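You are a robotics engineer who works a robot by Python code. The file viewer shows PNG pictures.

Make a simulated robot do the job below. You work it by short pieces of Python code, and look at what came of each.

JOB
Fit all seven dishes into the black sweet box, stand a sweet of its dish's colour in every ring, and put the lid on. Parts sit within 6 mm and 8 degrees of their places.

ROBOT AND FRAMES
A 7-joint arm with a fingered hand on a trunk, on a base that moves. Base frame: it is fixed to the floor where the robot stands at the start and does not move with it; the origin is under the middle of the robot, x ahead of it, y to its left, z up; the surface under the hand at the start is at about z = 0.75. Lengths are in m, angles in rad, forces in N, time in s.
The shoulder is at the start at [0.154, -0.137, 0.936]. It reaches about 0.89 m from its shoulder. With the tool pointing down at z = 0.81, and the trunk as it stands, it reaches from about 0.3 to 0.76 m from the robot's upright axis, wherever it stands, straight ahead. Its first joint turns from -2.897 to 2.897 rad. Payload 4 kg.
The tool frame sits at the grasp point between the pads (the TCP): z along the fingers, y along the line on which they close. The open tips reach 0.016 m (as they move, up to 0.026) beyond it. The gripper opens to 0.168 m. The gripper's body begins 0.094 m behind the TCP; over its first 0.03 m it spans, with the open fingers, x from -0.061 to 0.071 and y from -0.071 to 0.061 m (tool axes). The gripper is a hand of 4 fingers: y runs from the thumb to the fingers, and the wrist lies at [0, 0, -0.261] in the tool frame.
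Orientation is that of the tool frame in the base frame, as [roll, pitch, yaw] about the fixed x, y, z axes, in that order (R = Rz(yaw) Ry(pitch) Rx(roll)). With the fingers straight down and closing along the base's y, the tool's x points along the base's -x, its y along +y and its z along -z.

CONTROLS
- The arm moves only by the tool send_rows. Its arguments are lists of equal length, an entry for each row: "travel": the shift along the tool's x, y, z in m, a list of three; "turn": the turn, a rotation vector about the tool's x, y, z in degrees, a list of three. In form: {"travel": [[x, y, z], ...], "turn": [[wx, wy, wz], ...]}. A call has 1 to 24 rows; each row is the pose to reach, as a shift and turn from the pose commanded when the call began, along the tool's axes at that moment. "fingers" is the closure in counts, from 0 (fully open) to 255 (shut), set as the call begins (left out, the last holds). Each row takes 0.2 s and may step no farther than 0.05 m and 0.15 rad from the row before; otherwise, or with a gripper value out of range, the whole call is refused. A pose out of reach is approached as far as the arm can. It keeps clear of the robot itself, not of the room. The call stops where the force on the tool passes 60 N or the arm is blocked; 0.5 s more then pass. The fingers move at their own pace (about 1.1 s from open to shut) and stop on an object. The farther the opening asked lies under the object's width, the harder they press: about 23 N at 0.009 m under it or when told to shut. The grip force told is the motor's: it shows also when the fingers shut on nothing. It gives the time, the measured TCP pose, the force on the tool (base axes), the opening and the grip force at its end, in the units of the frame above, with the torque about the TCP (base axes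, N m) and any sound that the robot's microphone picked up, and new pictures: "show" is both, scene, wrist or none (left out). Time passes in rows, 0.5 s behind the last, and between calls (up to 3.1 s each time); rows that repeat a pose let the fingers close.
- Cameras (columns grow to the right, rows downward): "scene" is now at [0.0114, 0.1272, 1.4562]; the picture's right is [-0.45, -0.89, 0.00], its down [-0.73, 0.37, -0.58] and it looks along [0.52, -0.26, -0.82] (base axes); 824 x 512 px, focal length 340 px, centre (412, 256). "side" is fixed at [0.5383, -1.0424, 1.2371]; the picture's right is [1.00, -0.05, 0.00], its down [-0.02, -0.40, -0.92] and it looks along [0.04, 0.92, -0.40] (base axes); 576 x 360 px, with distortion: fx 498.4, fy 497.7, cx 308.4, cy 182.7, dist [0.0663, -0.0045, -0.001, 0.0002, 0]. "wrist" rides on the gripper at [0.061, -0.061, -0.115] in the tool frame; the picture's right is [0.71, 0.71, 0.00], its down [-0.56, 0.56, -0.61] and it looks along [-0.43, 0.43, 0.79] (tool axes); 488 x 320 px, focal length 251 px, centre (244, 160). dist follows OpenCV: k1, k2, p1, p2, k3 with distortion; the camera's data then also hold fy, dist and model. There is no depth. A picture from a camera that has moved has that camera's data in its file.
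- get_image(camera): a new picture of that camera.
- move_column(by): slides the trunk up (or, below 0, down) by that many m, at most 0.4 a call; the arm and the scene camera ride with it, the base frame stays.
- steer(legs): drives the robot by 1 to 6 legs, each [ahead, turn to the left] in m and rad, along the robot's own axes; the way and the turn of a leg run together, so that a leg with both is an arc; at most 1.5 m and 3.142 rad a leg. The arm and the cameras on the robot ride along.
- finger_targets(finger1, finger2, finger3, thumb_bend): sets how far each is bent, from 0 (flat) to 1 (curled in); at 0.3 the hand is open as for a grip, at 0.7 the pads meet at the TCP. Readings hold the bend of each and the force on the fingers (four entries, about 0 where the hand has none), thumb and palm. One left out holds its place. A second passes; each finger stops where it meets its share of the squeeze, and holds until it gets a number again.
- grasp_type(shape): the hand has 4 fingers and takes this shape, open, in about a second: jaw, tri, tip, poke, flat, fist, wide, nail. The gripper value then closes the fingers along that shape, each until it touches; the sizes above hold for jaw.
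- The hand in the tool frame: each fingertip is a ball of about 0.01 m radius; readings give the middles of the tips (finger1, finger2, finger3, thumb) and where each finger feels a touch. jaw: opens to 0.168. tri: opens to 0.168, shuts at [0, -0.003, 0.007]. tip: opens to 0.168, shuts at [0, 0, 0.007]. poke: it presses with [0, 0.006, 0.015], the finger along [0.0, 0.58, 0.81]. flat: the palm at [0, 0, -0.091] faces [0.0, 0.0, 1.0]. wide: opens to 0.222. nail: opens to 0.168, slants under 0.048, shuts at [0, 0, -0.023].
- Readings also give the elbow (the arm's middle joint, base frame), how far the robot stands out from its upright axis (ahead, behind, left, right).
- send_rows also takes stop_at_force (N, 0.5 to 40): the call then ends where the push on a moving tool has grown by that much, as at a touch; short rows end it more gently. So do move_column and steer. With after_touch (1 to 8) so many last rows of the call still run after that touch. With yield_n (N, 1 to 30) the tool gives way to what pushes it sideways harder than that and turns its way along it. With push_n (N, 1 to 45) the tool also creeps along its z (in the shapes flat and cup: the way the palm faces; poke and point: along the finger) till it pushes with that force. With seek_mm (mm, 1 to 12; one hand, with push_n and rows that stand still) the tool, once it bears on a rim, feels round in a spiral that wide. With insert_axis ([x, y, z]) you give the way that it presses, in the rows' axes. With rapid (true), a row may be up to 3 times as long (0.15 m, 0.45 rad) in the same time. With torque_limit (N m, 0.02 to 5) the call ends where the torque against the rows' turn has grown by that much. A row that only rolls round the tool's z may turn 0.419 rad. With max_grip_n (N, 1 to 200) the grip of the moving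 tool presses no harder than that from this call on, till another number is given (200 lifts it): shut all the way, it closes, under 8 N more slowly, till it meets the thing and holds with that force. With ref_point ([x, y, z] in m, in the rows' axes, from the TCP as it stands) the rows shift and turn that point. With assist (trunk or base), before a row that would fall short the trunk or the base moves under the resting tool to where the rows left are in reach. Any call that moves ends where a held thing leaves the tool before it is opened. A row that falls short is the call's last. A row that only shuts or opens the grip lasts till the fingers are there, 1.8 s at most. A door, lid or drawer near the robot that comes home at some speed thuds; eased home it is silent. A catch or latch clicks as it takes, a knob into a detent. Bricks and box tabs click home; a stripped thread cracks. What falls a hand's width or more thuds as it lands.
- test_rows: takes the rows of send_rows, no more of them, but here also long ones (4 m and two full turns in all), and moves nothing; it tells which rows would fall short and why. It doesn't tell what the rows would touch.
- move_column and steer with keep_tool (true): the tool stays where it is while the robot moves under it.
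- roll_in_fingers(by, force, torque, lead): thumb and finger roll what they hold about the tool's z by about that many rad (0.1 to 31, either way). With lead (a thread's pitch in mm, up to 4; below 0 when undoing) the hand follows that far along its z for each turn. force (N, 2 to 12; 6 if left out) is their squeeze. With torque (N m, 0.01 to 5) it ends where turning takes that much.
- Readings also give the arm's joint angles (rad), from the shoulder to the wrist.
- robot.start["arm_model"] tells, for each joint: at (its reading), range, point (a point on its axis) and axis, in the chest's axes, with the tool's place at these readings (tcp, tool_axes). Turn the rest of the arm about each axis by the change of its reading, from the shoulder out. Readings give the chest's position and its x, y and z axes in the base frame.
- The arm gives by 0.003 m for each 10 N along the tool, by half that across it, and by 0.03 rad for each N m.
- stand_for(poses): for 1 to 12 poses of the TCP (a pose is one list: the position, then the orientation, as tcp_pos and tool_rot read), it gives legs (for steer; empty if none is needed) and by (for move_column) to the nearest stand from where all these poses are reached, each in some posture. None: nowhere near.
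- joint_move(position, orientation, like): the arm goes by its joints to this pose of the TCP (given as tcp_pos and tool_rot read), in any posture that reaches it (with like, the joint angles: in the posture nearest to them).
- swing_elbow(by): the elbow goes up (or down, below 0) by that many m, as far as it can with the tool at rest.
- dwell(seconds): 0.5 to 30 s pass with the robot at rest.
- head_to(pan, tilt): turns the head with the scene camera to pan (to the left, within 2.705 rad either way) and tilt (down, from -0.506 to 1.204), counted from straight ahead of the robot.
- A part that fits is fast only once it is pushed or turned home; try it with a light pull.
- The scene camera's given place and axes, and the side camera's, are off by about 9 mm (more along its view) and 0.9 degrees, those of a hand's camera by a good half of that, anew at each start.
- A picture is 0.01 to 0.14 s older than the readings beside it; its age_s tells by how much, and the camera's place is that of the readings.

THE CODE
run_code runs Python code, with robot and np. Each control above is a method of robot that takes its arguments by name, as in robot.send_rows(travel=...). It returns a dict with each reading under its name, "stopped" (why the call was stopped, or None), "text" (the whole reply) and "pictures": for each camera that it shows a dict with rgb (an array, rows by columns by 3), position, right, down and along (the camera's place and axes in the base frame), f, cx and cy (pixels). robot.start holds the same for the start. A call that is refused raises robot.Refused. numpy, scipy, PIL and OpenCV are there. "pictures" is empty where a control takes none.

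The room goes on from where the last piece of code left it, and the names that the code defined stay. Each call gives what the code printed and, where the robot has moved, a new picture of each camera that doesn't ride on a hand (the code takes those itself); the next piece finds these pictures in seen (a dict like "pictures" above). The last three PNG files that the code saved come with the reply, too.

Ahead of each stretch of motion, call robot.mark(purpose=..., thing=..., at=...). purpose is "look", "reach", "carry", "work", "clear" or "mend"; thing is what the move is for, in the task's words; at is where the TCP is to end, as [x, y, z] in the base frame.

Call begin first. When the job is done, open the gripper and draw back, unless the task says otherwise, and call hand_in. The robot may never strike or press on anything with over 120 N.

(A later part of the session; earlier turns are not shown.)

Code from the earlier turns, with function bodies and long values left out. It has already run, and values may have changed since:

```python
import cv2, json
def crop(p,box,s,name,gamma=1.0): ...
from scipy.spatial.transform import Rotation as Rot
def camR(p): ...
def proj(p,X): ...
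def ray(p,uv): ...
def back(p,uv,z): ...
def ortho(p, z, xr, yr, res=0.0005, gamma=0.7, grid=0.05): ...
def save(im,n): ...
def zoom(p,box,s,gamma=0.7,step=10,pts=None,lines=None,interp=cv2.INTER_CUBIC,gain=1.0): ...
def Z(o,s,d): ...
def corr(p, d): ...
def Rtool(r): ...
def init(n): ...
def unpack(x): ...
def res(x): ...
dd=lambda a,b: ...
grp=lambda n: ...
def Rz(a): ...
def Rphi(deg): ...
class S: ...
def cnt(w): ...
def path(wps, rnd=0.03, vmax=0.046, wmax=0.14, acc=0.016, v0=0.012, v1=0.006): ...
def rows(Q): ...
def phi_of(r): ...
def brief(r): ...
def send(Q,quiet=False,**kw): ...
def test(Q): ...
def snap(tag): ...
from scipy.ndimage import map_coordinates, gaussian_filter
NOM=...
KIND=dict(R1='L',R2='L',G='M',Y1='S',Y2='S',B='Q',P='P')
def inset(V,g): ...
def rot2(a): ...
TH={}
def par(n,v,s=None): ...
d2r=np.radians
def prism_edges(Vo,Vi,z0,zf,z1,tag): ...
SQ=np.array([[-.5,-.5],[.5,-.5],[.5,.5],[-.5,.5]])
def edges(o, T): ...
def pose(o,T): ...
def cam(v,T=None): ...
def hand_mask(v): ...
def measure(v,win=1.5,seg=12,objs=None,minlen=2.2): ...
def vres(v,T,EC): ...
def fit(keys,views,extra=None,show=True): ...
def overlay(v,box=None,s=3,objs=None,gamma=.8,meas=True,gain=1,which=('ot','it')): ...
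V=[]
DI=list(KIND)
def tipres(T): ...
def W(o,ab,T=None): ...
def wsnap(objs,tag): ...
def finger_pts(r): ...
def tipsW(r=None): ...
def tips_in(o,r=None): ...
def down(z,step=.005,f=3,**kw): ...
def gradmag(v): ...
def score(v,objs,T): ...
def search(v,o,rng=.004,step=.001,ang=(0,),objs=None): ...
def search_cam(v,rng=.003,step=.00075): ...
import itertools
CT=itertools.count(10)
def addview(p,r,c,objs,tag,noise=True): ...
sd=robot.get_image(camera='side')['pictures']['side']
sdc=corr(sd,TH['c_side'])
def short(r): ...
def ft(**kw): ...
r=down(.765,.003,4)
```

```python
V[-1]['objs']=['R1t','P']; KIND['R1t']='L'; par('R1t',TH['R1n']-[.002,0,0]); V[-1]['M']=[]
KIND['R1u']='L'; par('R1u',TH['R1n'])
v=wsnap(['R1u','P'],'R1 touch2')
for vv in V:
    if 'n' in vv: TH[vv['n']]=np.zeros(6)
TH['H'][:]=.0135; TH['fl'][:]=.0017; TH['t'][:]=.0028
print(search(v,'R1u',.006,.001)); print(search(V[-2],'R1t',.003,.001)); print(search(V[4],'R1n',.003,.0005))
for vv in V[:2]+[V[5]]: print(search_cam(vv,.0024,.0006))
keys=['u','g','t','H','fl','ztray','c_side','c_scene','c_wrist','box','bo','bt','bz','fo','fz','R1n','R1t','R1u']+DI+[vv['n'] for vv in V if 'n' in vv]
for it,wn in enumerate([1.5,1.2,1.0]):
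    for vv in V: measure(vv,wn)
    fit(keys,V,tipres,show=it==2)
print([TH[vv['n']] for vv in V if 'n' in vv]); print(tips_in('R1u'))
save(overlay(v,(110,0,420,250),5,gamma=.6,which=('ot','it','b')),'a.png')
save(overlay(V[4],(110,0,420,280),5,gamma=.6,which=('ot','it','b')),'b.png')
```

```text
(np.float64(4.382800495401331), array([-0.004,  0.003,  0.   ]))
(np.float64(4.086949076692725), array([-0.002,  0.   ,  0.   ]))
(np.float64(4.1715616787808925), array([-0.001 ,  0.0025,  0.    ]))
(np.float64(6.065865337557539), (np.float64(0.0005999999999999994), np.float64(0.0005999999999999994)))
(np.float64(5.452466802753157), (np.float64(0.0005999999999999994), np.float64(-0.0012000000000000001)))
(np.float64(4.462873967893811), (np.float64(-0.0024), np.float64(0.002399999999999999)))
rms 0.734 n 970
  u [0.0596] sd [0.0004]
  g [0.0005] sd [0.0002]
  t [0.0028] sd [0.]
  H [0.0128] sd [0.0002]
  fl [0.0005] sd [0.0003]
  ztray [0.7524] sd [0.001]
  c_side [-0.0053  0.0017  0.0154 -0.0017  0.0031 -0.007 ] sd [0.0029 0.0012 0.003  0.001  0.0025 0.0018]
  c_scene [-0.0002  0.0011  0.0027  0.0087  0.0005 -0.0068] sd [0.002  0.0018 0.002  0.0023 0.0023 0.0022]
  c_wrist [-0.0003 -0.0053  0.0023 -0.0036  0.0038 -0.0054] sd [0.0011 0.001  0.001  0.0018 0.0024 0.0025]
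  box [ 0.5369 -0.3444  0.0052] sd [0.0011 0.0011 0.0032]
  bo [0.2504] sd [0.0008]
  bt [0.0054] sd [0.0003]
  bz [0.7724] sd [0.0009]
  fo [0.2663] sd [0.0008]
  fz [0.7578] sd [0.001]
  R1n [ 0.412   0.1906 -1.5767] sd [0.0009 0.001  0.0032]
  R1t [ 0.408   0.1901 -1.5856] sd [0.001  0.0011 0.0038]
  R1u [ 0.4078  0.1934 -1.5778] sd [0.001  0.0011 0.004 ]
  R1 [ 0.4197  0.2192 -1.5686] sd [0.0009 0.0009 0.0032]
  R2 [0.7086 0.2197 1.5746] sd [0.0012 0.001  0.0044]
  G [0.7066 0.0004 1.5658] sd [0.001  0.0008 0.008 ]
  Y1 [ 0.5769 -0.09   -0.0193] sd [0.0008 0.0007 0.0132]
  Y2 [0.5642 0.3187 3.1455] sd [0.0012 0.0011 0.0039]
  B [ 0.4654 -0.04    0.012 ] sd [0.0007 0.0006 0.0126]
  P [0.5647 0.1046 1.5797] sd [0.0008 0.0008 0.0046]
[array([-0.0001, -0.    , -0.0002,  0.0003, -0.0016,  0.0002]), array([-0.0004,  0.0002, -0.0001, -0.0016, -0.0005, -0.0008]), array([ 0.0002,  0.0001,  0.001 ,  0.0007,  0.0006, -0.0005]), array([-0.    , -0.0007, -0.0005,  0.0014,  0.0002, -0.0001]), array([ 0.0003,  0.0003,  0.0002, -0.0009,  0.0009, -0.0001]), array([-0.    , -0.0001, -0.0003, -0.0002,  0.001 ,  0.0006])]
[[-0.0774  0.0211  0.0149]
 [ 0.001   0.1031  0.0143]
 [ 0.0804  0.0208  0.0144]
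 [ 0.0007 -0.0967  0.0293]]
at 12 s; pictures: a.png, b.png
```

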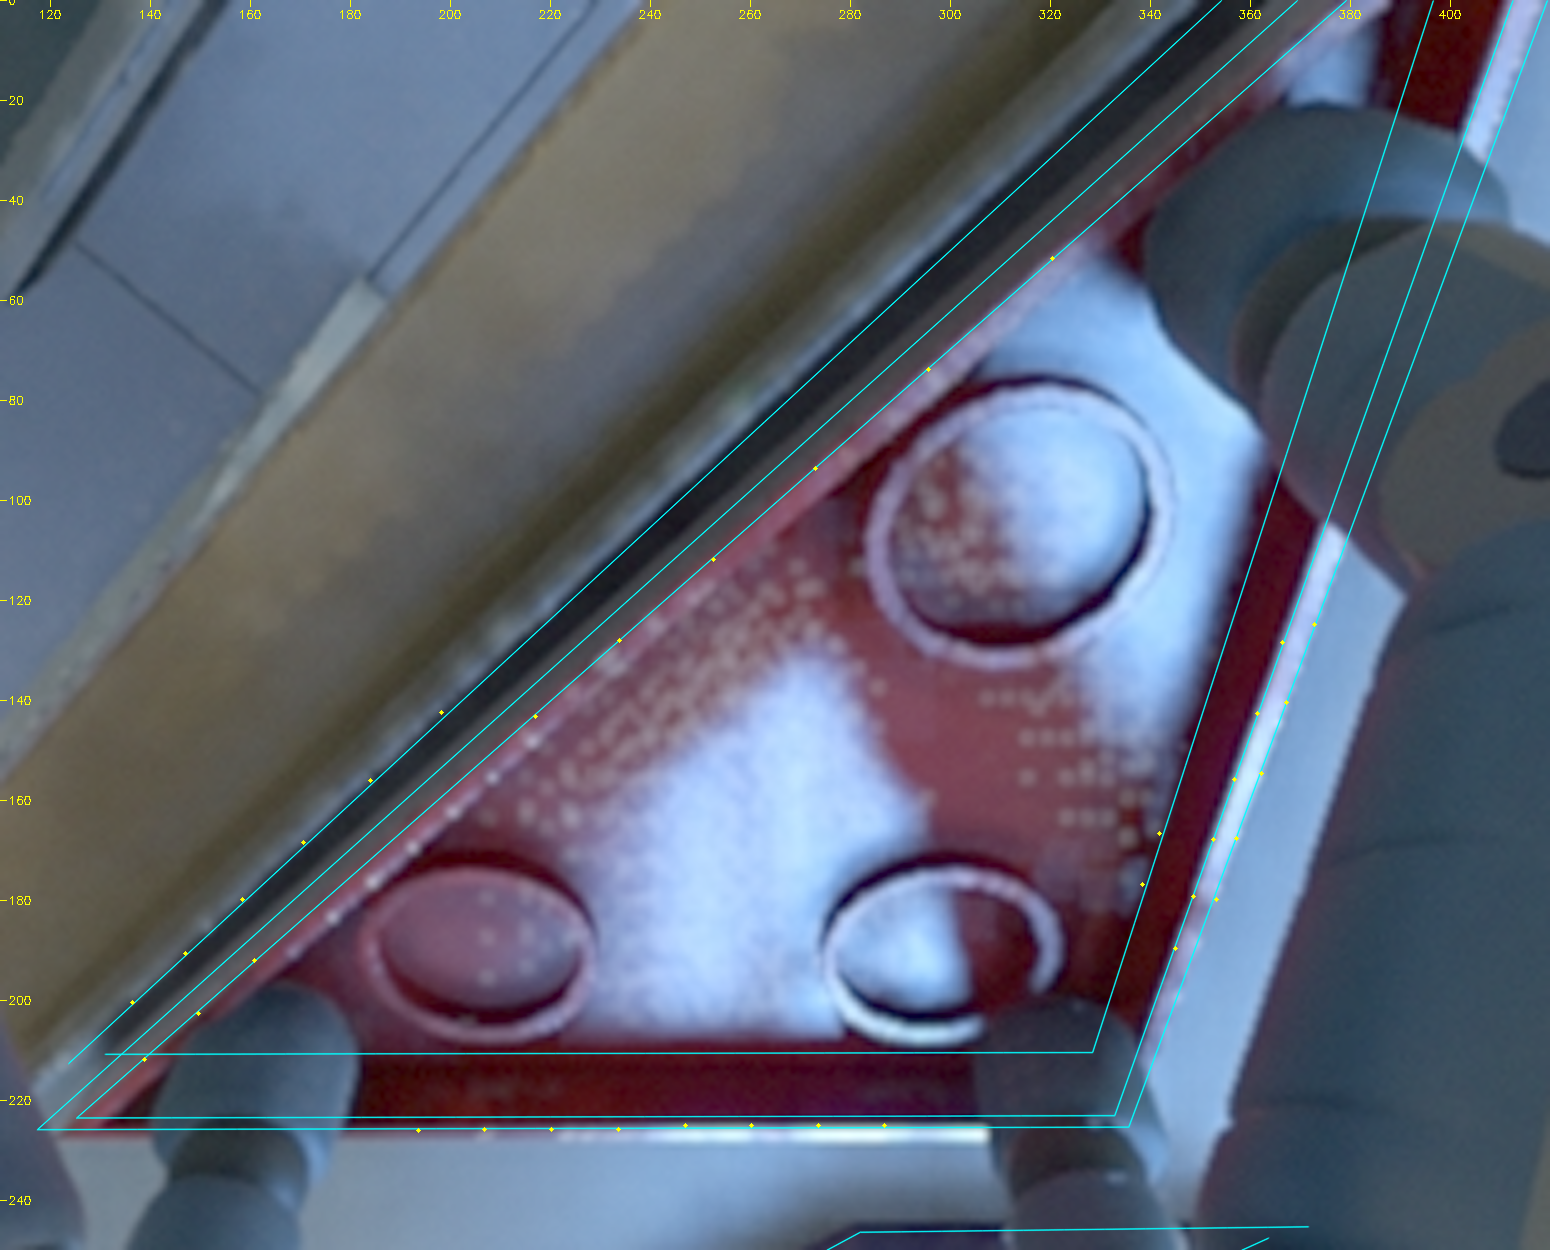

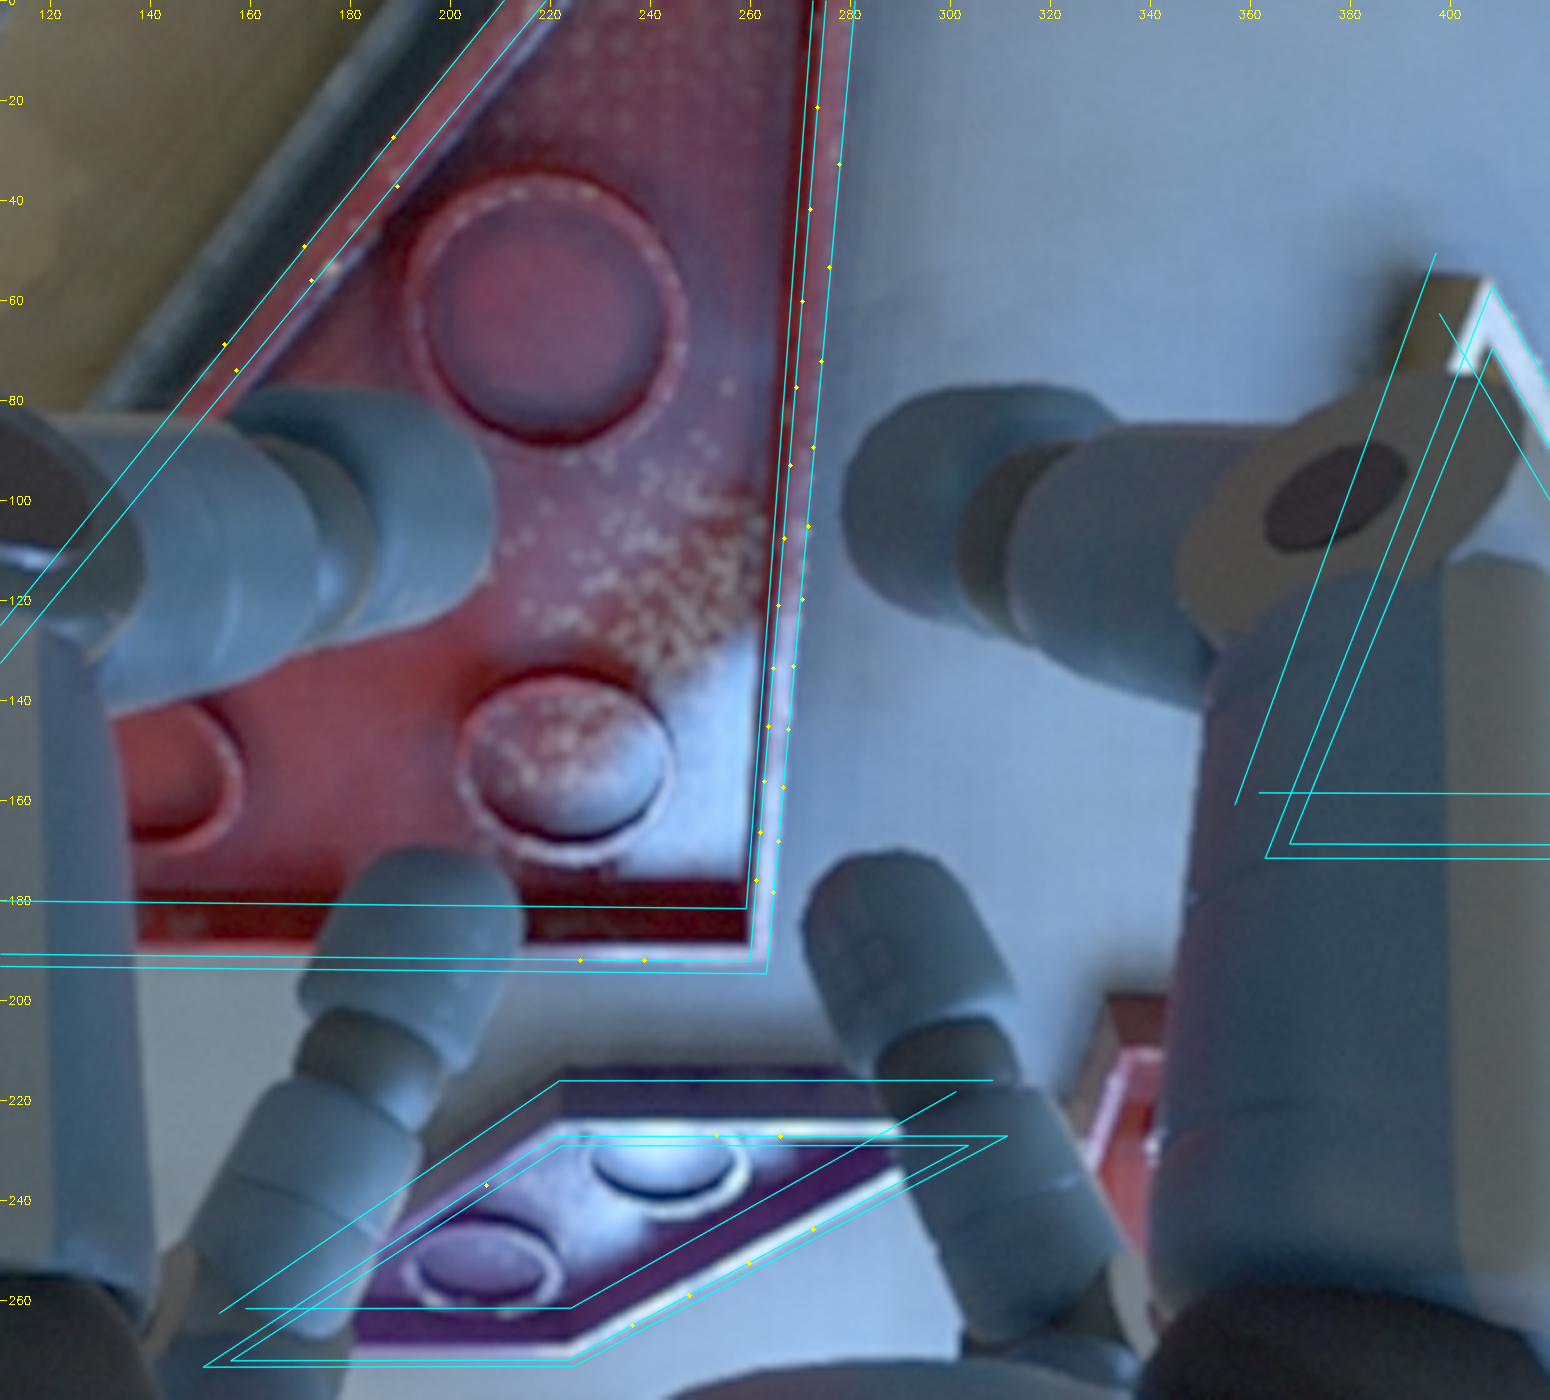

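```python
par('u',.0606,.001);par('g',.0013,.001);par('t',.003,.0005);par('H',.0135,.001);par('fl',.002,.0005);par('ztray',.7519,.004)
par('rL',[.0485,.0252,.0737],.002);par('rM',[.021,.031],.002);par('rS',[.025],.002);par('rP',[.029,0],.002);par('rr',.0157,.001);par('rz',.005,.001)
TH['c_wrist']=np.array([.0005,-.0042,.0016,-.0025,.0001,-.0049])
for k,q in dict(R1n=[.4109,.1913,-1.5792],R1t=[.409,.1905,-1.58],R1u=[.4115,.192,-1.58],R1=[.4195,.2194,-1.5717],R2=[.7105,.2195,1.5715],G=[.7081,0,1.567],Y1=[.577,-.0911,-.01],Y2=[.5644,.32,3.1425],B=[.4657,-.0401,.005],P=[.5651,.104,1.578]).items(): TH[k]=np.array(q)
def rings(k,T):
    if k=='L': a,b,c=T['rL']; return np.array([[-a,b],[a,b],[0,c]])
    if k=='M': a,b=T['rM']; return np.array([[-a,b],[a,b]])
    if k=='S': return np.array([[0,T['rS'][0]]])
    if k=='Q': return np.zeros((1,2))
    return np.array([-T['rP'],T['rP']])
NR=10
def local_feats(o,T):
    # rows: A(3) B(3) N(3, outward) halfwidth type ; type 0 ridge, 1 ring ridge, 2 edge seen from outside, 3 edge seen from inside, 4 edge always
    F=[]
    def poly(Vv,z,hw,ty):
        for i in range(len(Vv)):
            a,b=Vv[i],Vv[(i+1)%len(Vv)]; d=(b-a)/np.linalg.norm(b-a)
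            F.append([a[0],a[1],z,b[0],b[1],z,d[1],-d[0],0,hw,ty])
    if o=='box':
        poly(SQ*(T['bo'][0]-T['bt'][0]),T['bz'][0],T['bt'][0]/2,0); poly(SQ*T['fo'],T['fz'][0]-T['fh'][0],0,2); poly(SQ*T['fo'],T['fz'][0],0,4); poly(SQ*(T['bo'][0]-2*T['bt'][0]),T['fz'][0],0,3)
    elif o.startswith('lid'):
        poly(SQ*T['lo'],T['lH'][0],0,4); poly(SQ*T['lo'],0,0,2)
    else:
        k=KIND[o.split('@')[0]]; Vv=NOM[k]*T['u']; g,t=T['g'][0],T['t'][0]
        poly(inset(Vv,g+t/2),T['H'][0],t/2,0); poly(inset(Vv,g),0,0,2)
        an=np.arange(NR)*2*np.pi/NR; rad=T['rr'][0]/np.cos(np.pi/NR)
        for c in rings(k,T): poly(c+rad*np.stack([np.cos(an),np.sin(an)],1),T['rz'][0],.001,1)
    return np.array(F)
par('fh',.0102,.002); TH['bt'][:]=.004
def pose(o,T):
    q=T[o]
    if len(q)==6: return Rot.from_rotvec([q[4],q[5],0]).as_matrix()@Rz(q[2]),np.r_[q[:2],q[3]]
    z=0 if o=='box' else T['fz'][0]-T['fh'][0] if o=='lid' else T['fz'][0] if o.endswith('@b') else T['ztray'][0]
    return Rz(q[2]),np.r_[q[:2],z]
def feats(o,T,F=None):
    F=(local_feats(o,T) if F is None else F).copy(); R,t=pose(o,T)
    F[:,0:3]=F[:,0:3]@R.T+t; F[:,3:6]=F[:,3:6]@R.T+t; F[:,6:9]=F[:,6:9]@R.T; return F
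def samp(img,uv): return np.stack([map_coordinates(img[...,ch],[uv[...,1]-.5,uv[...,0]-.5],order=1,mode='nearest') for ch in range(3)],-1)
def okpix(v,uv,m=4):
    h,w=v['mask'].shape; ok=(uv.min(-1)>m)&(uv[...,0]<w-m)&(uv[...,1]<h-m)
    i=np.clip(uv[...,1],0,h-1).astype(int); j=np.clip(uv[...,0],0,w-1).astype(int); return ok&~v['mask'][i,j]
def ridge_resp(C,L,R,sign=True):
    a=np.linalg.norm(C-L,axis=-1); b=np.linalg.norm(C-R,axis=-1); r=np.sqrt(a*b)*np.where(((C-L)*(C-R)).sum(-1)>0,1,.5)
    return r*np.where(C[...,:].sum(-1)>(L.sum(-1)+R.sum(-1))/2,1,.25) if sign else r
def score(v,objs,T,LF={}):
    c=cam(v,T); tot=0;n=0
    for o in objs:
        if o not in LF:
            F=local_feats(o,T); F=F[F[:,10]<2]; rows_=[]
            for f in F:
                k=1 if f[10]==1 else max(3,int(np.linalg.norm(f[3:6]-f[:3])/.006))
                for s in ([.5] if k==1 else np.linspace(.08,.92,k)):
                    X=f[:3]+s*(f[3:6]-f[:3]); rows_.append(np.r_[X,X+(f[3:6]-f[:3])*.01,f[6:]])
            LF[o]=np.array(rows_)
        F=feats(o,T,LF[o]); F=F[(F[:,:3]-c['position'])@c['along']>.03]
        if not len(F): continue
        uv=proj(c,F[:,:3]); d=proj(c,F[:,3:6])-uv; d/=np.linalg.norm(d,axis=1)[:,None]; nn=d[:,::-1]*[-1,1]
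        hw=np.abs(((proj(c,F[:,:3]+F[:,6:9]*F[:,9:10])-uv)*nn).sum(1))[:,None]+1.1
        ok=okpix(v,uv); 
        r=ridge_resp(samp(v['img'],uv),samp(v['img'],uv-nn*hw),samp(v['img'],uv+nn*hw))
        tot+=np.sqrt(r[ok]).sum(); n+=ok.sum()
    return tot/max(n,8)
def search(v,o,rng=.004,step=.001,ang=(0,),dz=(0,)):
    best=(-1,None); q0=TH[o].copy(); LF={}
    for dx in np.arange(-rng,rng+1e-9,step):
        for dy in np.arange(-rng,rng+1e-9,step):
            for da in ang:
              for z_ in dz:
                T=dict(TH); q=q0.copy(); q[:3]+=[dx,dy,d2r(da)]
                if z_: q[3]+=z_
                T[o]=q; s=score(v,[o],T,LF)
                if s>best[0]: best=(s,q)
    TH[o]=best[1]; return round(best[0],2),(best[1]-q0)
def search_cam(v,rng=.003,step=.00075,objs=None):
    best=(-1,None); Rc=camR(v['p']); LF={}
    for dx in np.arange(-rng,rng+1e-9,step):
        for dy in np.arange(-rng,rng+1e-9,step):
            T=dict(TH); q=np.r_[Rc@[dx,dy,0],0,0,0]; T[v['n']]=q; s=score(v,objs or v['objs'],T,LF)
            if s>best[0]: best=(s,q,np.array([dx,dy]))
    TH[v['n']]=best[1]; return round(best[0],2),best[2]
def measure(v,win=1.5,seg=14,objs=None):
    c=cam(v); M=[]
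    for o in (objs or v['objs']):
        F=feats(o,TH)
        for k,f in enumerate(F):
            a,b,nr,hw,ty=f[:3],f[3:6],f[6:9],f[9],f[10]
            if ty in v.get('skip',()): continue
            e=c['position']-(a+b)/2; e/=np.linalg.norm(e)
            if (ty==2 and nr@e<.25) or (ty==3 and nr@e>-.25): continue
            if ty==2 and o.endswith('@b'): continue
            if ty==1:
                if v['c']=='c_side': continue
                X=(a+b)/2+e*(TH['H'][0]-TH['rz'][0])/e[2]; R,t=pose(o,TH); Xl=(R.T@(X-t))[:2]
                Vi=inset(NOM[KIND[o.split('@')[0]]]*TH['u'],TH['g'][0]+TH['t'][0]+.002)
                if cv2.pointPolygonTest((Vi*1000).astype(np.float32),tuple((Xl*1000).tolist()),False)<0: continue
            if ty==4 and o=='box' and nr@e<-.2: continue
            L=np.linalg.norm(b-a); m=.25 if ty==1 else min(.01/L,.2)
            ns=1 if ty==1 else int(np.clip(L*(1-2*m)*c['f']/max(((a+b)/2-c['position'])@c['along'],.1)/seg,1,16)); ss=np.linspace(m,1-m,ns+1)
            for s0,s1 in zip(ss[:-1],ss[1:]):
                X=a+np.linspace(s0,s1,10)[:,None]*(b-a)
                if ((X-c['position'])@c['along']).min()<.03: continue
                uv=proj(c,X)
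                if not okpix(v,uv).all(): continue
                d=uv[-1]-uv[0]; d/=np.linalg.norm(d); nn=np.array([-d[1],d[0]]); sm=(s0+s1)/2; Xm=a+sm*(b-a); um=proj(c,Xm)[0]
                h=abs((proj(c,Xm+nr*hw)[0]-um)@nn)
                of=np.arange(-win-h-3,win+h+3.01,.125); pr=samp(v['img'],uv[None]+of[:,None,None]*nn).mean(1)
                at=lambda x: np.stack([np.interp(x,of,pr[:,ch]) for ch in range(3)],-1)
                oo=np.arange(-win,win+.01,.125)
                gr=lambda x: np.linalg.norm(at(x+.5)-at(x-.5),axis=-1)
                if ty<2:
                    C=(at(oo-h*.5)+at(oo)+at(oo+h*.5))/3; g=ridge_resp(C,at(oo-h-1.1),at(oo+h+1.1),o!='box')
                else: g=gr(oo)
                pk=[i for i in range(1,len(g)-1) if g[i]>=g[i-1] and g[i]>g[i+1] and g[i]>(3 if o=='box' else 6)]
                if not pk: continue
                i=max(pk,key=lambda i:np.sqrt(g[i])*np.exp(-(oo[i]/win)**2/2)); x=oo[i]; wd=None
                if ty<2:
                    hh=max(h,1.0); es=[]
                    for sg in(-1,1):
                        xx=x+sg*hh+np.arange(-1,1.01,.1); gg=gr(xx); j=gg.argmax()
                        if 0<j<len(xx)-1: es.append(xx[j])
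                    if len(es)==2: x=np.mean(es); wd=(es[1]-es[0])/(2*h)*2*hw if h>1.5 else None
                M.append((o,k,sm,um+x*nn,nn,min(g[i]/20,1)**.5*(1 if ty==0 else .7),ty,wd))
    v['M']=([m for m in v.get('M',[]) if m[0] not in objs] if objs else [])+M
    v['A']={o:[np.array([m[i] for m in v['M'] if m[0]==o]) for i in (1,2,3,4,5)] for o in {m[0] for m in v['M']}}
def vres(v,T,EC):
    if not v.get('M'): return np.zeros(0)
    c=cam(v,T); out=[]
    for o in sorted(v['A']):
        k,s,uv,nn,w=v['A'][o]
        if o not in EC:
            key=(o,)+tuple(float(x) for n in SHP if n in T for x in T[n])
            if key not in LFC:
                if len(LFC)>3000: LFC.clear()
                LFC[key]=local_feats(o,T)
            EC[o]=feats(o,T,LFC[key])
        F=EC[o][k]; X=F[:,:3]*(1-s[:,None])+F[:,3:6]*s[:,None]
        out.append(((proj(c,X)-uv)*nn).sum(1)*w/.35)
    return np.concatenate(out)
SHP=['u','g','t','H','rL','rM','rS','rP','rr','rz','bo','bt','bz','fo','fz','fh','lo','lH']; LFC={}
def overlay(v,box=None,s=3,objs=None,gamma=.7,meas=True,gain=1):
    c=cam(v); h,w=v['mask'].shape; box=box or (0,0,w,h); L=[]
    for o in (objs or v['objs']):
        for f in feats(o,TH):
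            e=c['position']-f[:3]
            if (f[10]==2 and (f[6:9]@e<0 or o.endswith('@b'))) or (f[10]==3 and f[6:9]@e>0): continue
            for sg in ((-1,1) if f[10]==0 else (0,)):
                d=(f[3:6]-f[:3]); X=f[:3]+sg*f[9]*f[6:9]+np.linspace(0,1,12)[:,None]*d; X=X[(X-c['position'])@c['along']>.02]
                if len(X)>1: L.append(proj(c,X))
    im=zoom(c,box,s,gamma,20,lines=L,gain=gain)
    if meas:
        for m in v.get('M',[]): cv2.circle(im,tuple(((m[3]-box[:2])*s).astype(int).tolist()),2,(255,255,0),-1)
    return im
for vv in V:
    if 'n' in vv: TH[vv['n']]=np.zeros(6)
print(search(V[-1],'R1u',.004,.001),search(V[-2],'R1t',.004,.001))
for vv in V[:2]+V[4:6]: print(vv['tag'],search_cam(vv,.0024,.0006))
keys=['u','g','H','rL','rM','rS','rP','rr','rz','ztray','c_side','c_scene','c_wrist','box','bo','bz','fo','fz','fh','R1n','R1t','R1u']+DI+[vv['n'] for vv in V if 'n' in vv]
for it,wn in enumerate([2,1.5,1.2]):
    for vv in V: measure(vv,wn)
    fit(keys,V,tipres,show=it==2)
print([TH[vv['n']] for vv in V if 'n' in vv]); print(tips_in('R1u'))
print('widths',np.median([m[7] for vv in V for m in vv['M'] if m[7] and m[6]==0 and m[0]!='box']),np.median([m[7] for vv in V for m in vv['M'] if m[7] and m[6]==1]))
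save(overlay(V[-1],(110,0,420,250),5,gamma=.6),'a.png')
save(overlay(V[4],(110,0,488,280),4,gamma=.6),'b.png')
save(overlay(V[0],(115,50,365,280),5),'c.png')
```

```text
(np.float64(7.33), array([-0.001, -0.002,  0.   ])) (np.float64(6.59), array([-0.001, -0.001,  0.   ]))
start (np.float64(5.65), array([-0.0018, -0.0012]))
R1 pre (np.float64(7.45), array([-0.0006,  0.0006]))
R1 low2 (np.float64(6.85), array([ 0.0006, -0.    ]))
R1 low3 (np.float64(6.77), array([-0.0024,  0.0024]))
rms 0.697 n 1044
  u [0.0608] sd [0.0003]
  g [0.0011] sd [0.0002]
  H [0.0136] sd [0.0002]
  rL [0.0478 0.0253 0.0734] sd [0.0002 0.0002 0.0003]
  rM [0.0215 0.0365] sd [0.0004 0.0006]
  rS [0.025] sd [0.0003]
  rP [0.0284 0.0001] sd [0.0002 0.0002]
  rr [0.0157] sd [0.0001]
  rz [0.0068] sd [0.0002]
  ztray [0.7517] sd [0.001]
  c_side [-0.0067  0.      0.0112 -0.0044  0.0055 -0.0063] sd [0.0028 0.0013 0.0028 0.0011 0.0025 0.0019]
  c_scene [-0.0012  0.0033  0.0017  0.0114  0.003  -0.0077] sd [0.002  0.0018 0.002  0.0021 0.0023 0.0022]
  c_wrist [ 0.001  -0.0017  0.0003  0.0051 -0.0023 -0.012 ] sd [0.001  0.0009 0.0009 0.0014 0.0022 0.0023]
  box [ 0.5376 -0.3471  0.0029] sd [0.0011 0.0011 0.0032]
  bo [0.2513] sd [0.0007]
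  bz [0.7719] sd [0.0009]
  fo [0.2671] sd [0.0008]
  fz [0.7582] sd [0.001]
  fh [0.0106] sd [0.0005]
  R1n [ 0.4125  0.1895 -1.5735] sd [0.0008 0.0009 0.0031]
  R1t [ 0.4086  0.1891 -1.5832] sd [0.0009 0.001  0.0036]
  R1u [ 0.4127  0.19   -1.5694] sd [0.0009 0.001  0.0036]
  R1 [ 0.4196  0.2183 -1.5629] sd [0.0009 0.0009 0.0031]
  R2 [0.7107 0.2194 1.5761] sd [0.0011 0.001  0.0037]
  G [ 0.7103 -0.0009  1.5774] sd [0.0009 0.0008 0.0062]
  Y1 [ 0.578  -0.0911 -0.0093] sd [0.0008 0.0006 0.0118]
  Y2 [0.5651 0.3195 3.1437] sd [0.0011 0.001  0.0039]
  B [ 0.4655 -0.0415  0.0602] sd [0.0006 0.0006 0.0178]
  P [0.5657 0.1038 1.5703] sd [0.0007 0.0007 0.0041]
[array([-0.0001, -0.0002,  0.0002,  0.0006, -0.0006,  0.001 ]), array([-0.0005, -0.0001, -0.0013, -0.0007, -0.0004, -0.001 ]), array([ 0.0002,  0.0009,  0.0006, -0.0016,  0.0005,  0.0009]), array([-0.0002, -0.001 ,  0.    ,  0.002 , -0.0006, -0.0011]), array([ 0.0002,  0.0001,  0.0007,  0.0006, -0.0001, -0.0005]), array([ 0.0005,  0.0003, -0.0003, -0.0003,  0.0009, -0.001 ])]
[[-0.0807  0.0169  0.0156]
 [-0.0016  0.0982  0.015 ]
 [ 0.0771  0.0152  0.015 ]
 [-0.0036 -0.1016  0.0299]]
widths 0.0028857331336359184 0.002359463617567692
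at 12 s; pictures: a.png, b.png, c.png
```

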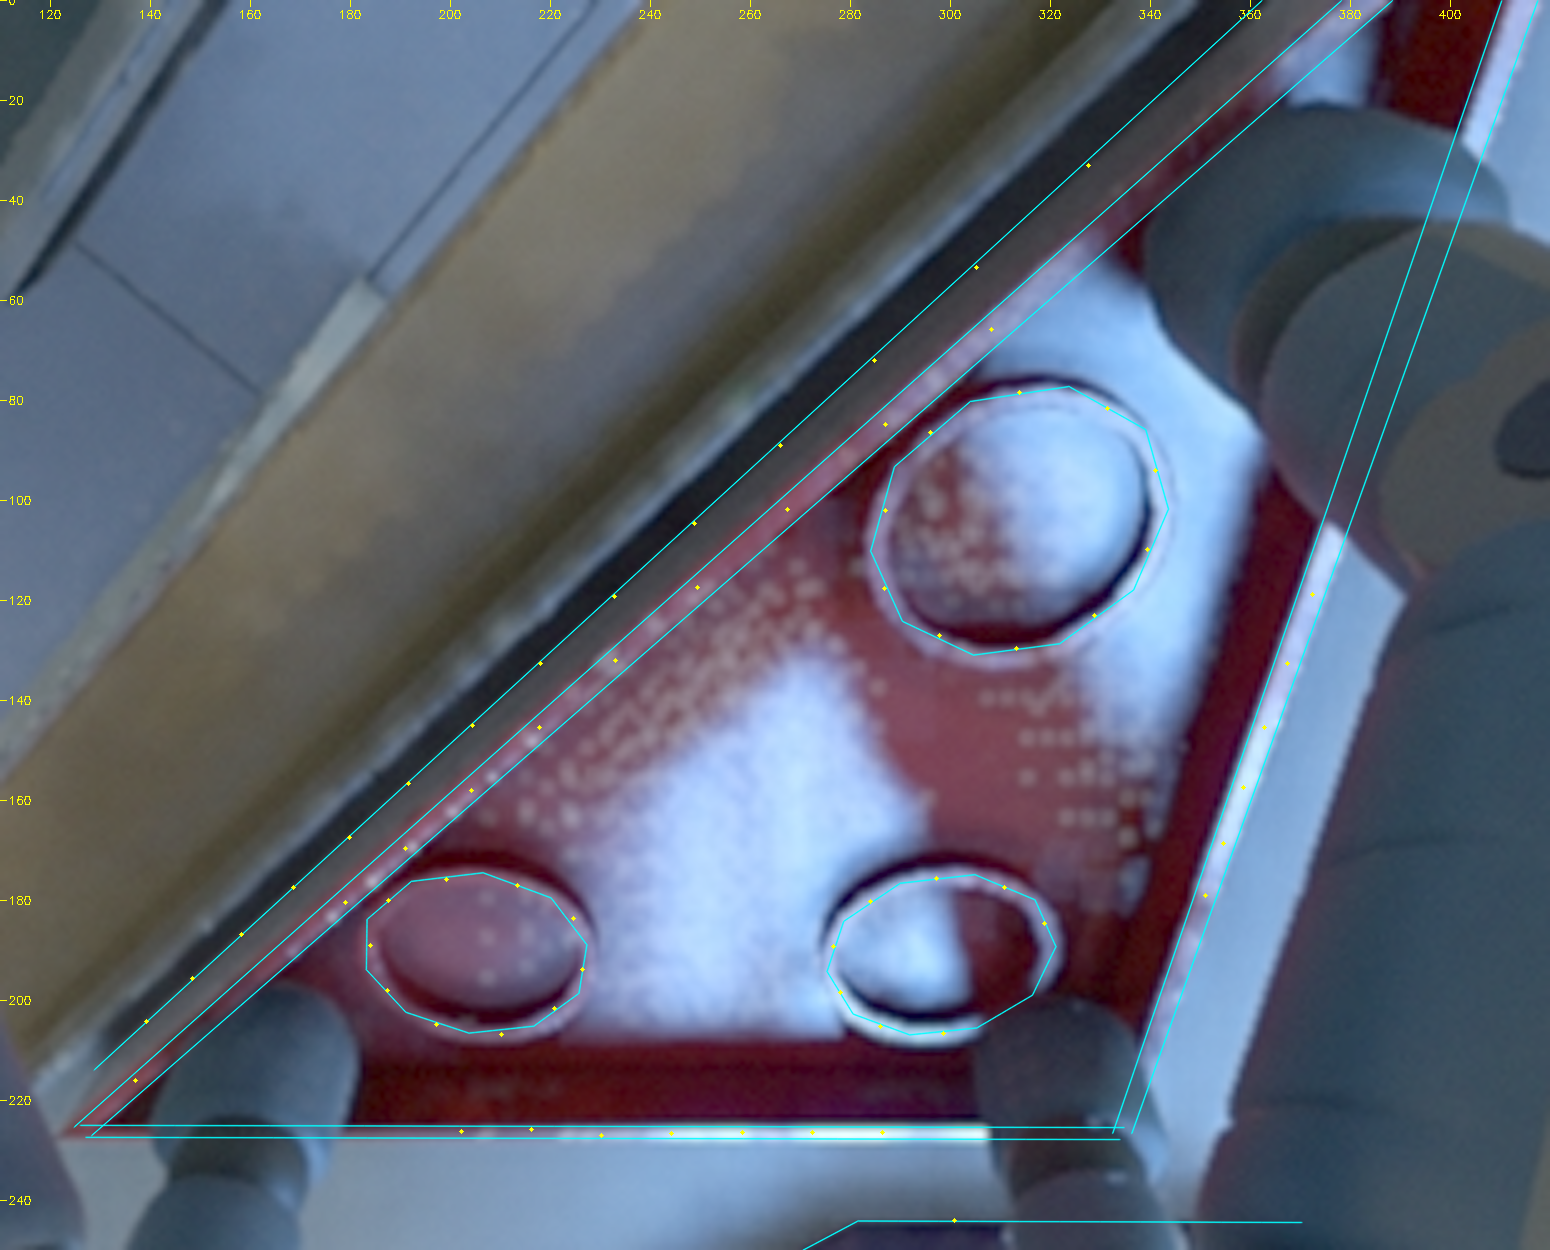

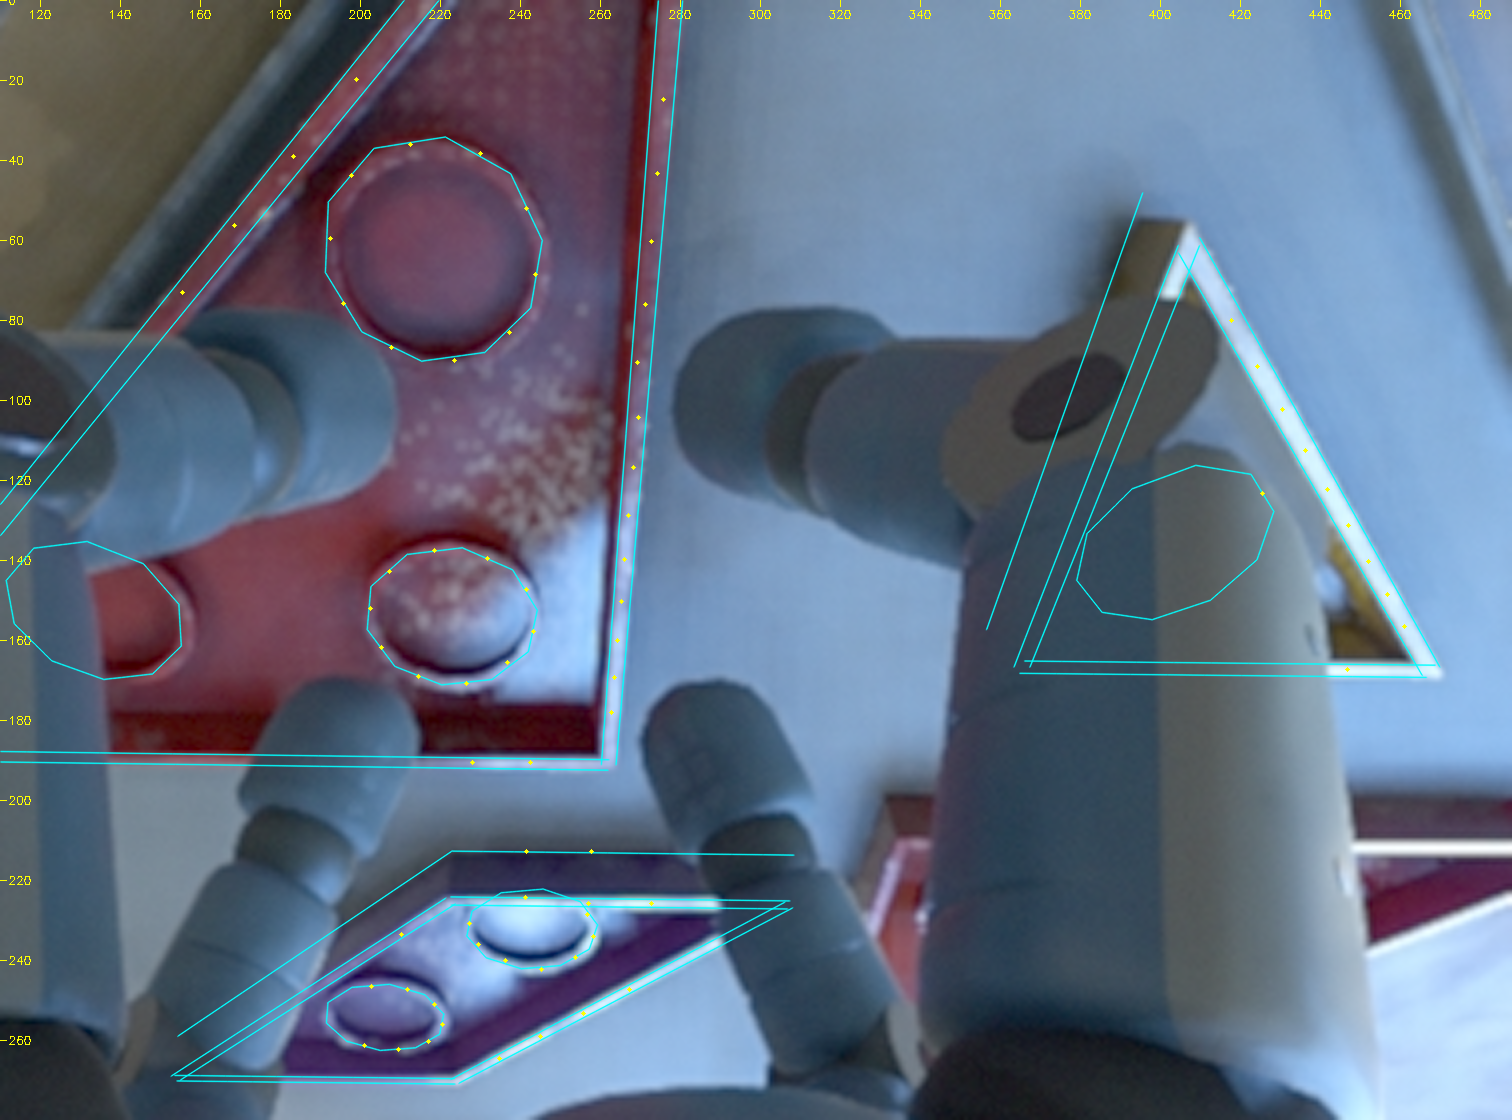

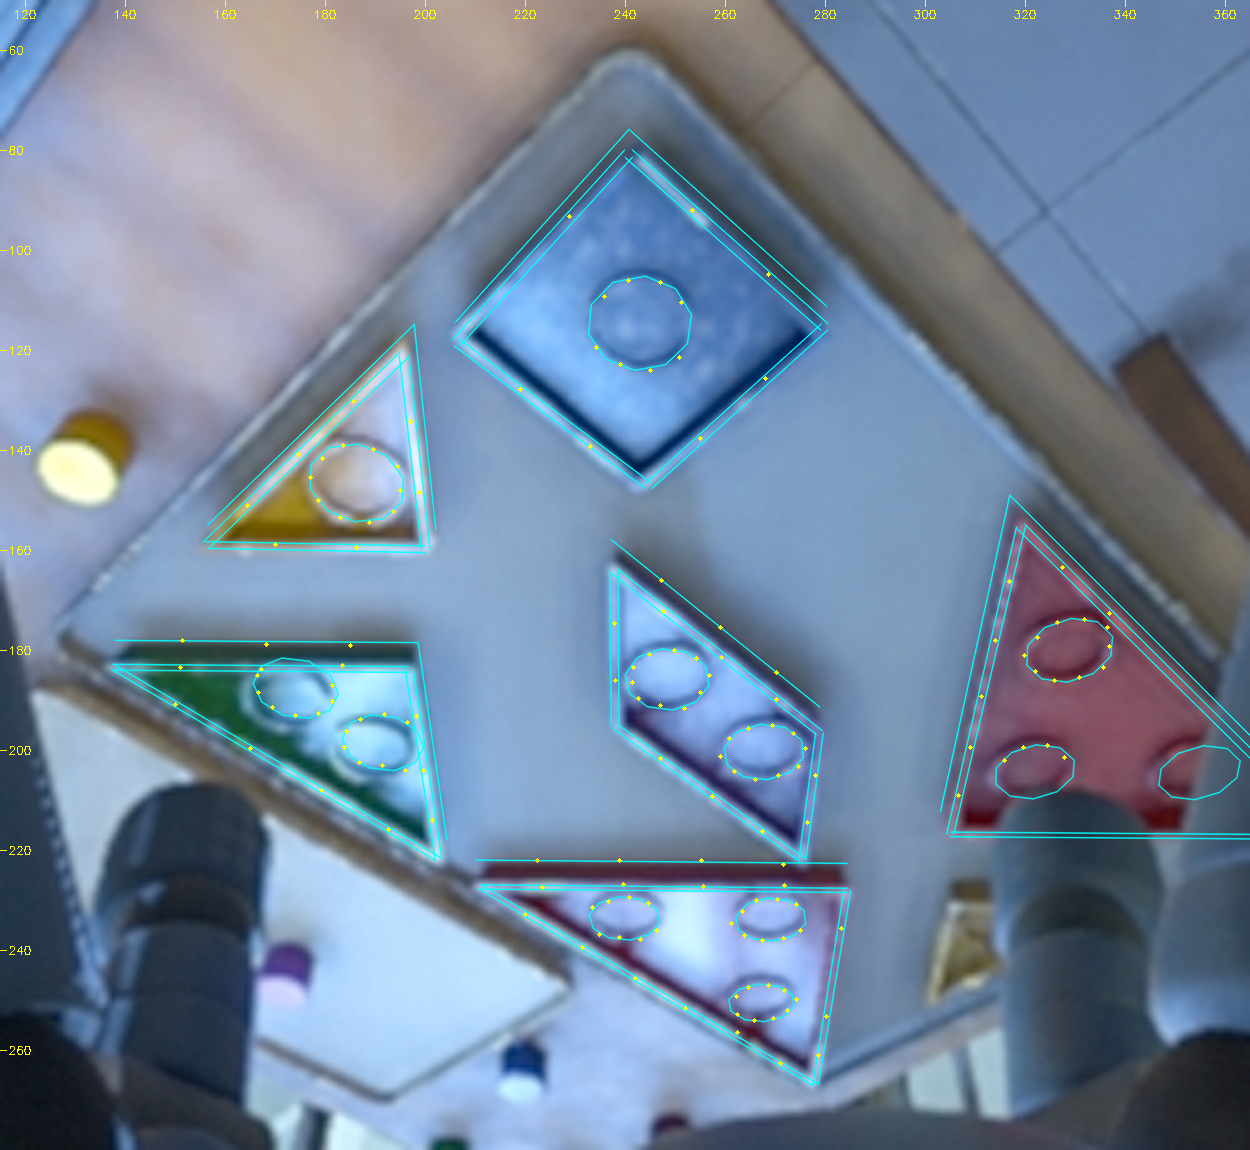

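```python
r=ft(finger1=.335,finger2=.335,finger3=.335)
r=down(.767,.002,4); short(r)
```

```text
t 13.6 stop None tcp [0.4276, 0.1924, 0.7734] err mm [-0.7  0.1 -1.1] phi -90.39/-90.30 tilt [0.09 0.11] F [-1.0, -1.1, 1.1] w 0.1327 gf 6.4 ff [5.0, 1.8, 5.0, 0.1, 0.0, 0.0]
  tips [[0.0874, 0.0004, 0.0078], [-0.0002, 0.0883, 0.0068], [-0.0887, 0.0006, 0.0056], [0.0001, -0.1172, -0.0078]] bend [0.33, 0.33, 0.32, 0.1] touch [[0.0932, 0.0005, 0.0111], [0.0021, 0.0955, 0.0152], [-0.0927, -0.0007, 0.01], None] M [-0.09, 0.01, 0.05] meanF [-0.19, 0.07, 2.39]
t 14.7 stop stopped in row 3: the force on the tool changed by as much as was asked; the commanded pose now lies on the row's line, as far along as the tool got tcp [0.4288, 0.1914, 0.7726] err mm [0. 0. 0.] phi -90.33/-90.30 tilt [ 0.26 -0.17] F [-0.3, -0.4, 0.3] w 0.1335 gf 5.7 ff [4.8, 3.1, 3.7, 0.0, 0.0, 0.1]
  tips [[0.0889, 0.0, 0.005], [-0.0002, 0.0883, 0.0068], [-0.0872, -0.0003, 0.0068], [0.0001, -0.1172, -0.0078]] bend [0.32, 0.33, 0.33, 0.1] touch [[0.0919, -0.0017, 0.0078], [-0.0041, 0.093, 0.0153], [-0.092, -0.0002, 0.0105], None] M [-0.12, -0.07, 0.01] meanF None
at 15 s; pictures: scene, side
```

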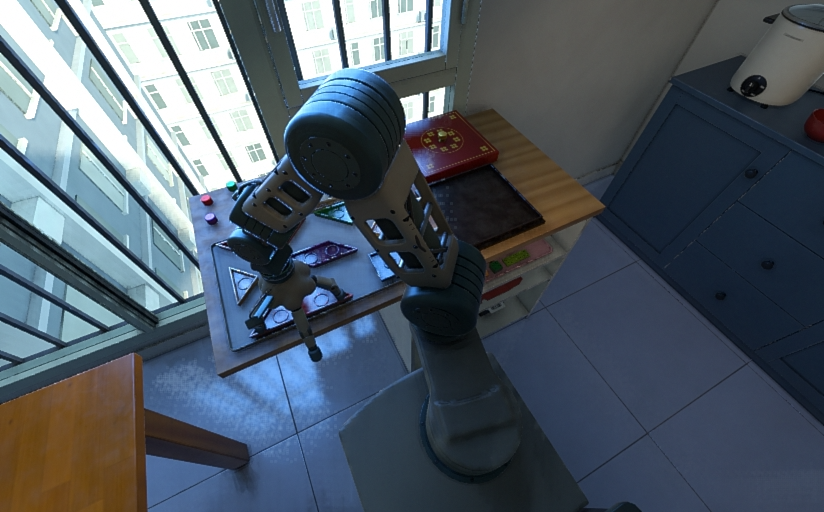

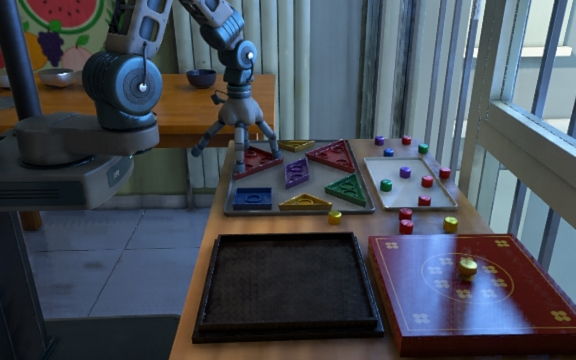

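```python
r=ft(finger1=.305,finger2=.305,finger3=.305)
if min(r['finger forces'][0],r['finger forces'][2])>4:
    robot.mark(purpose='carry',thing='near large red dish',at=[.537,-.452,.779])
    r=send(path([([S.p[0]+.002,S.p[1],.80],-90.3)],vmax=.012,v0=.003,acc=.003,v1=.005)); short(r)
    p=robot.get_image(camera='wrist')['pictures']['wrist']
    save(zoom(p,(0,0,488,320),3,.7,20),'a.png')
    sd=robot.get_image(camera='side')['pictures']['side']
    save(zoom(sd,(205,110,305,195),12,.7),'b.png')
```

```text
t 15.5 stop None tcp [0.429, 0.1918, 0.7745] err mm [0.2 0.4 1.9] phi -90.39/-90.30 tilt [ 0.38 -0.  ] F [0.7, 1.2, 4.8] w 0.1327 gf 3.8 ff [2.1, 2.6, 3.5, 0.0, 0.0, 0.0]
  tips [[0.0867, -0.0004, 0.0081], [-0.0004, 0.0879, 0.0095], [-0.0859, -0.0002, 0.0091], [0.0001, -0.1172, -0.0078]] bend [0.33, 0.33, 0.33, 0.1] touch [[0.087, -0.0039, 0.0119], [-0.002, 0.0901, 0.0166], [-0.0883, -0.0016, 0.0151], None] M [-0.09, -0.15, 0.01] meanF [0.8, 0.15, 3.76]
at 16 s; pictures: scene, side
```

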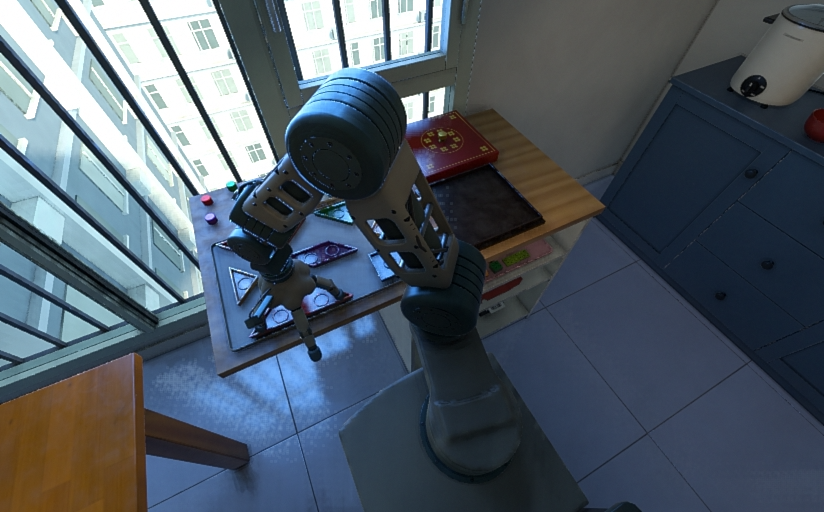

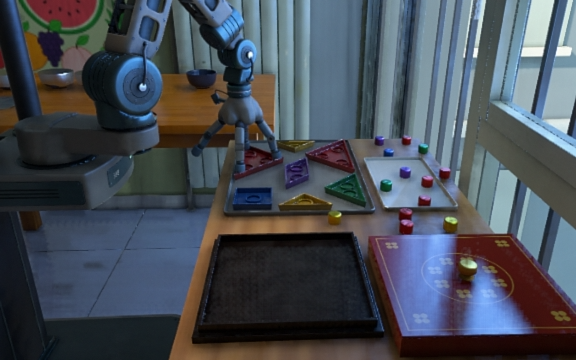

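```python
r=ft(finger1=.24,finger2=.24,finger3=.24)
if min(r['finger forces'][0],r['finger forces'][2])>4:
    robot.mark(purpose='carry',thing='near large red dish',at=[.537,-.452,.779])
    r=send(path([([S.p[0]+.002,S.p[1],.80],-90.3)],vmax=.012,v0=.003,acc=.003,v1=.005)); short(r)
p=robot.get_image(camera='wrist')['pictures']['wrist']
save(zoom(p,(0,0,488,320),3,.7,20),'a.png')
sd=robot.get_image(camera='side')['pictures']['side']
save(zoom(sd,(205,110,305,195),12,.7),'b.png')
```

```text
t 16.4 stop None tcp [0.4272, 0.1917, 0.7767] err mm [-1.6  0.3  4.1] phi -90.50/-90.30 tilt [ 0.26 -0.17] F [-2.1, 1.0, 5.5] w 0.1333 gf 14.6 ff [10.4, 9.4, 9.9, 0.0, 0.1, 0.0]
  tips [[0.0892, 0.0006, 0.0082], [-0.0002, 0.0883, 0.0109], [-0.0873, 0.0002, 0.009], [0.0001, -0.1172, -0.0078]] bend [0.32, 0.32, 0.33, 0.1] touch [[0.0918, -0.0007, 0.011], [-0.0015, 0.0941, 0.0168], [-0.0911, -0.0001, 0.0138], None] M [-0.13, -0.09, 0.0] meanF [-0.36, 0.43, 5.82]
t 17.8 stop None tcp [0.4303, 0.1907, 0.8003] err mm [-0.5 -0.7  0.3] phi -90.45/-90.30 tilt [-0.03  0.  ] F [-0.1, -0.9, -1.6] w 0.1333 gf 14.0 ff [10.3, 8.9, 9.0, 0.0, 0.0, 0.1]
  tips [[0.0892, 0.0006, 0.0082], [-0.0002, 0.0883, 0.0109], [-0.0883, 0.0003, 0.009], [0.0001, -0.1172, -0.0078]] bend [0.32, 0.32, 0.32, 0.1] touch [[0.0914, -0.0029, 0.0117], [-0.0011, 0.0951, 0.0166], [-0.0922, -0.0014, 0.0118], None] M [0.03, 0.03, -0.02] meanF None
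at 18 s; pictures: scene, side, a.png, b.png
```

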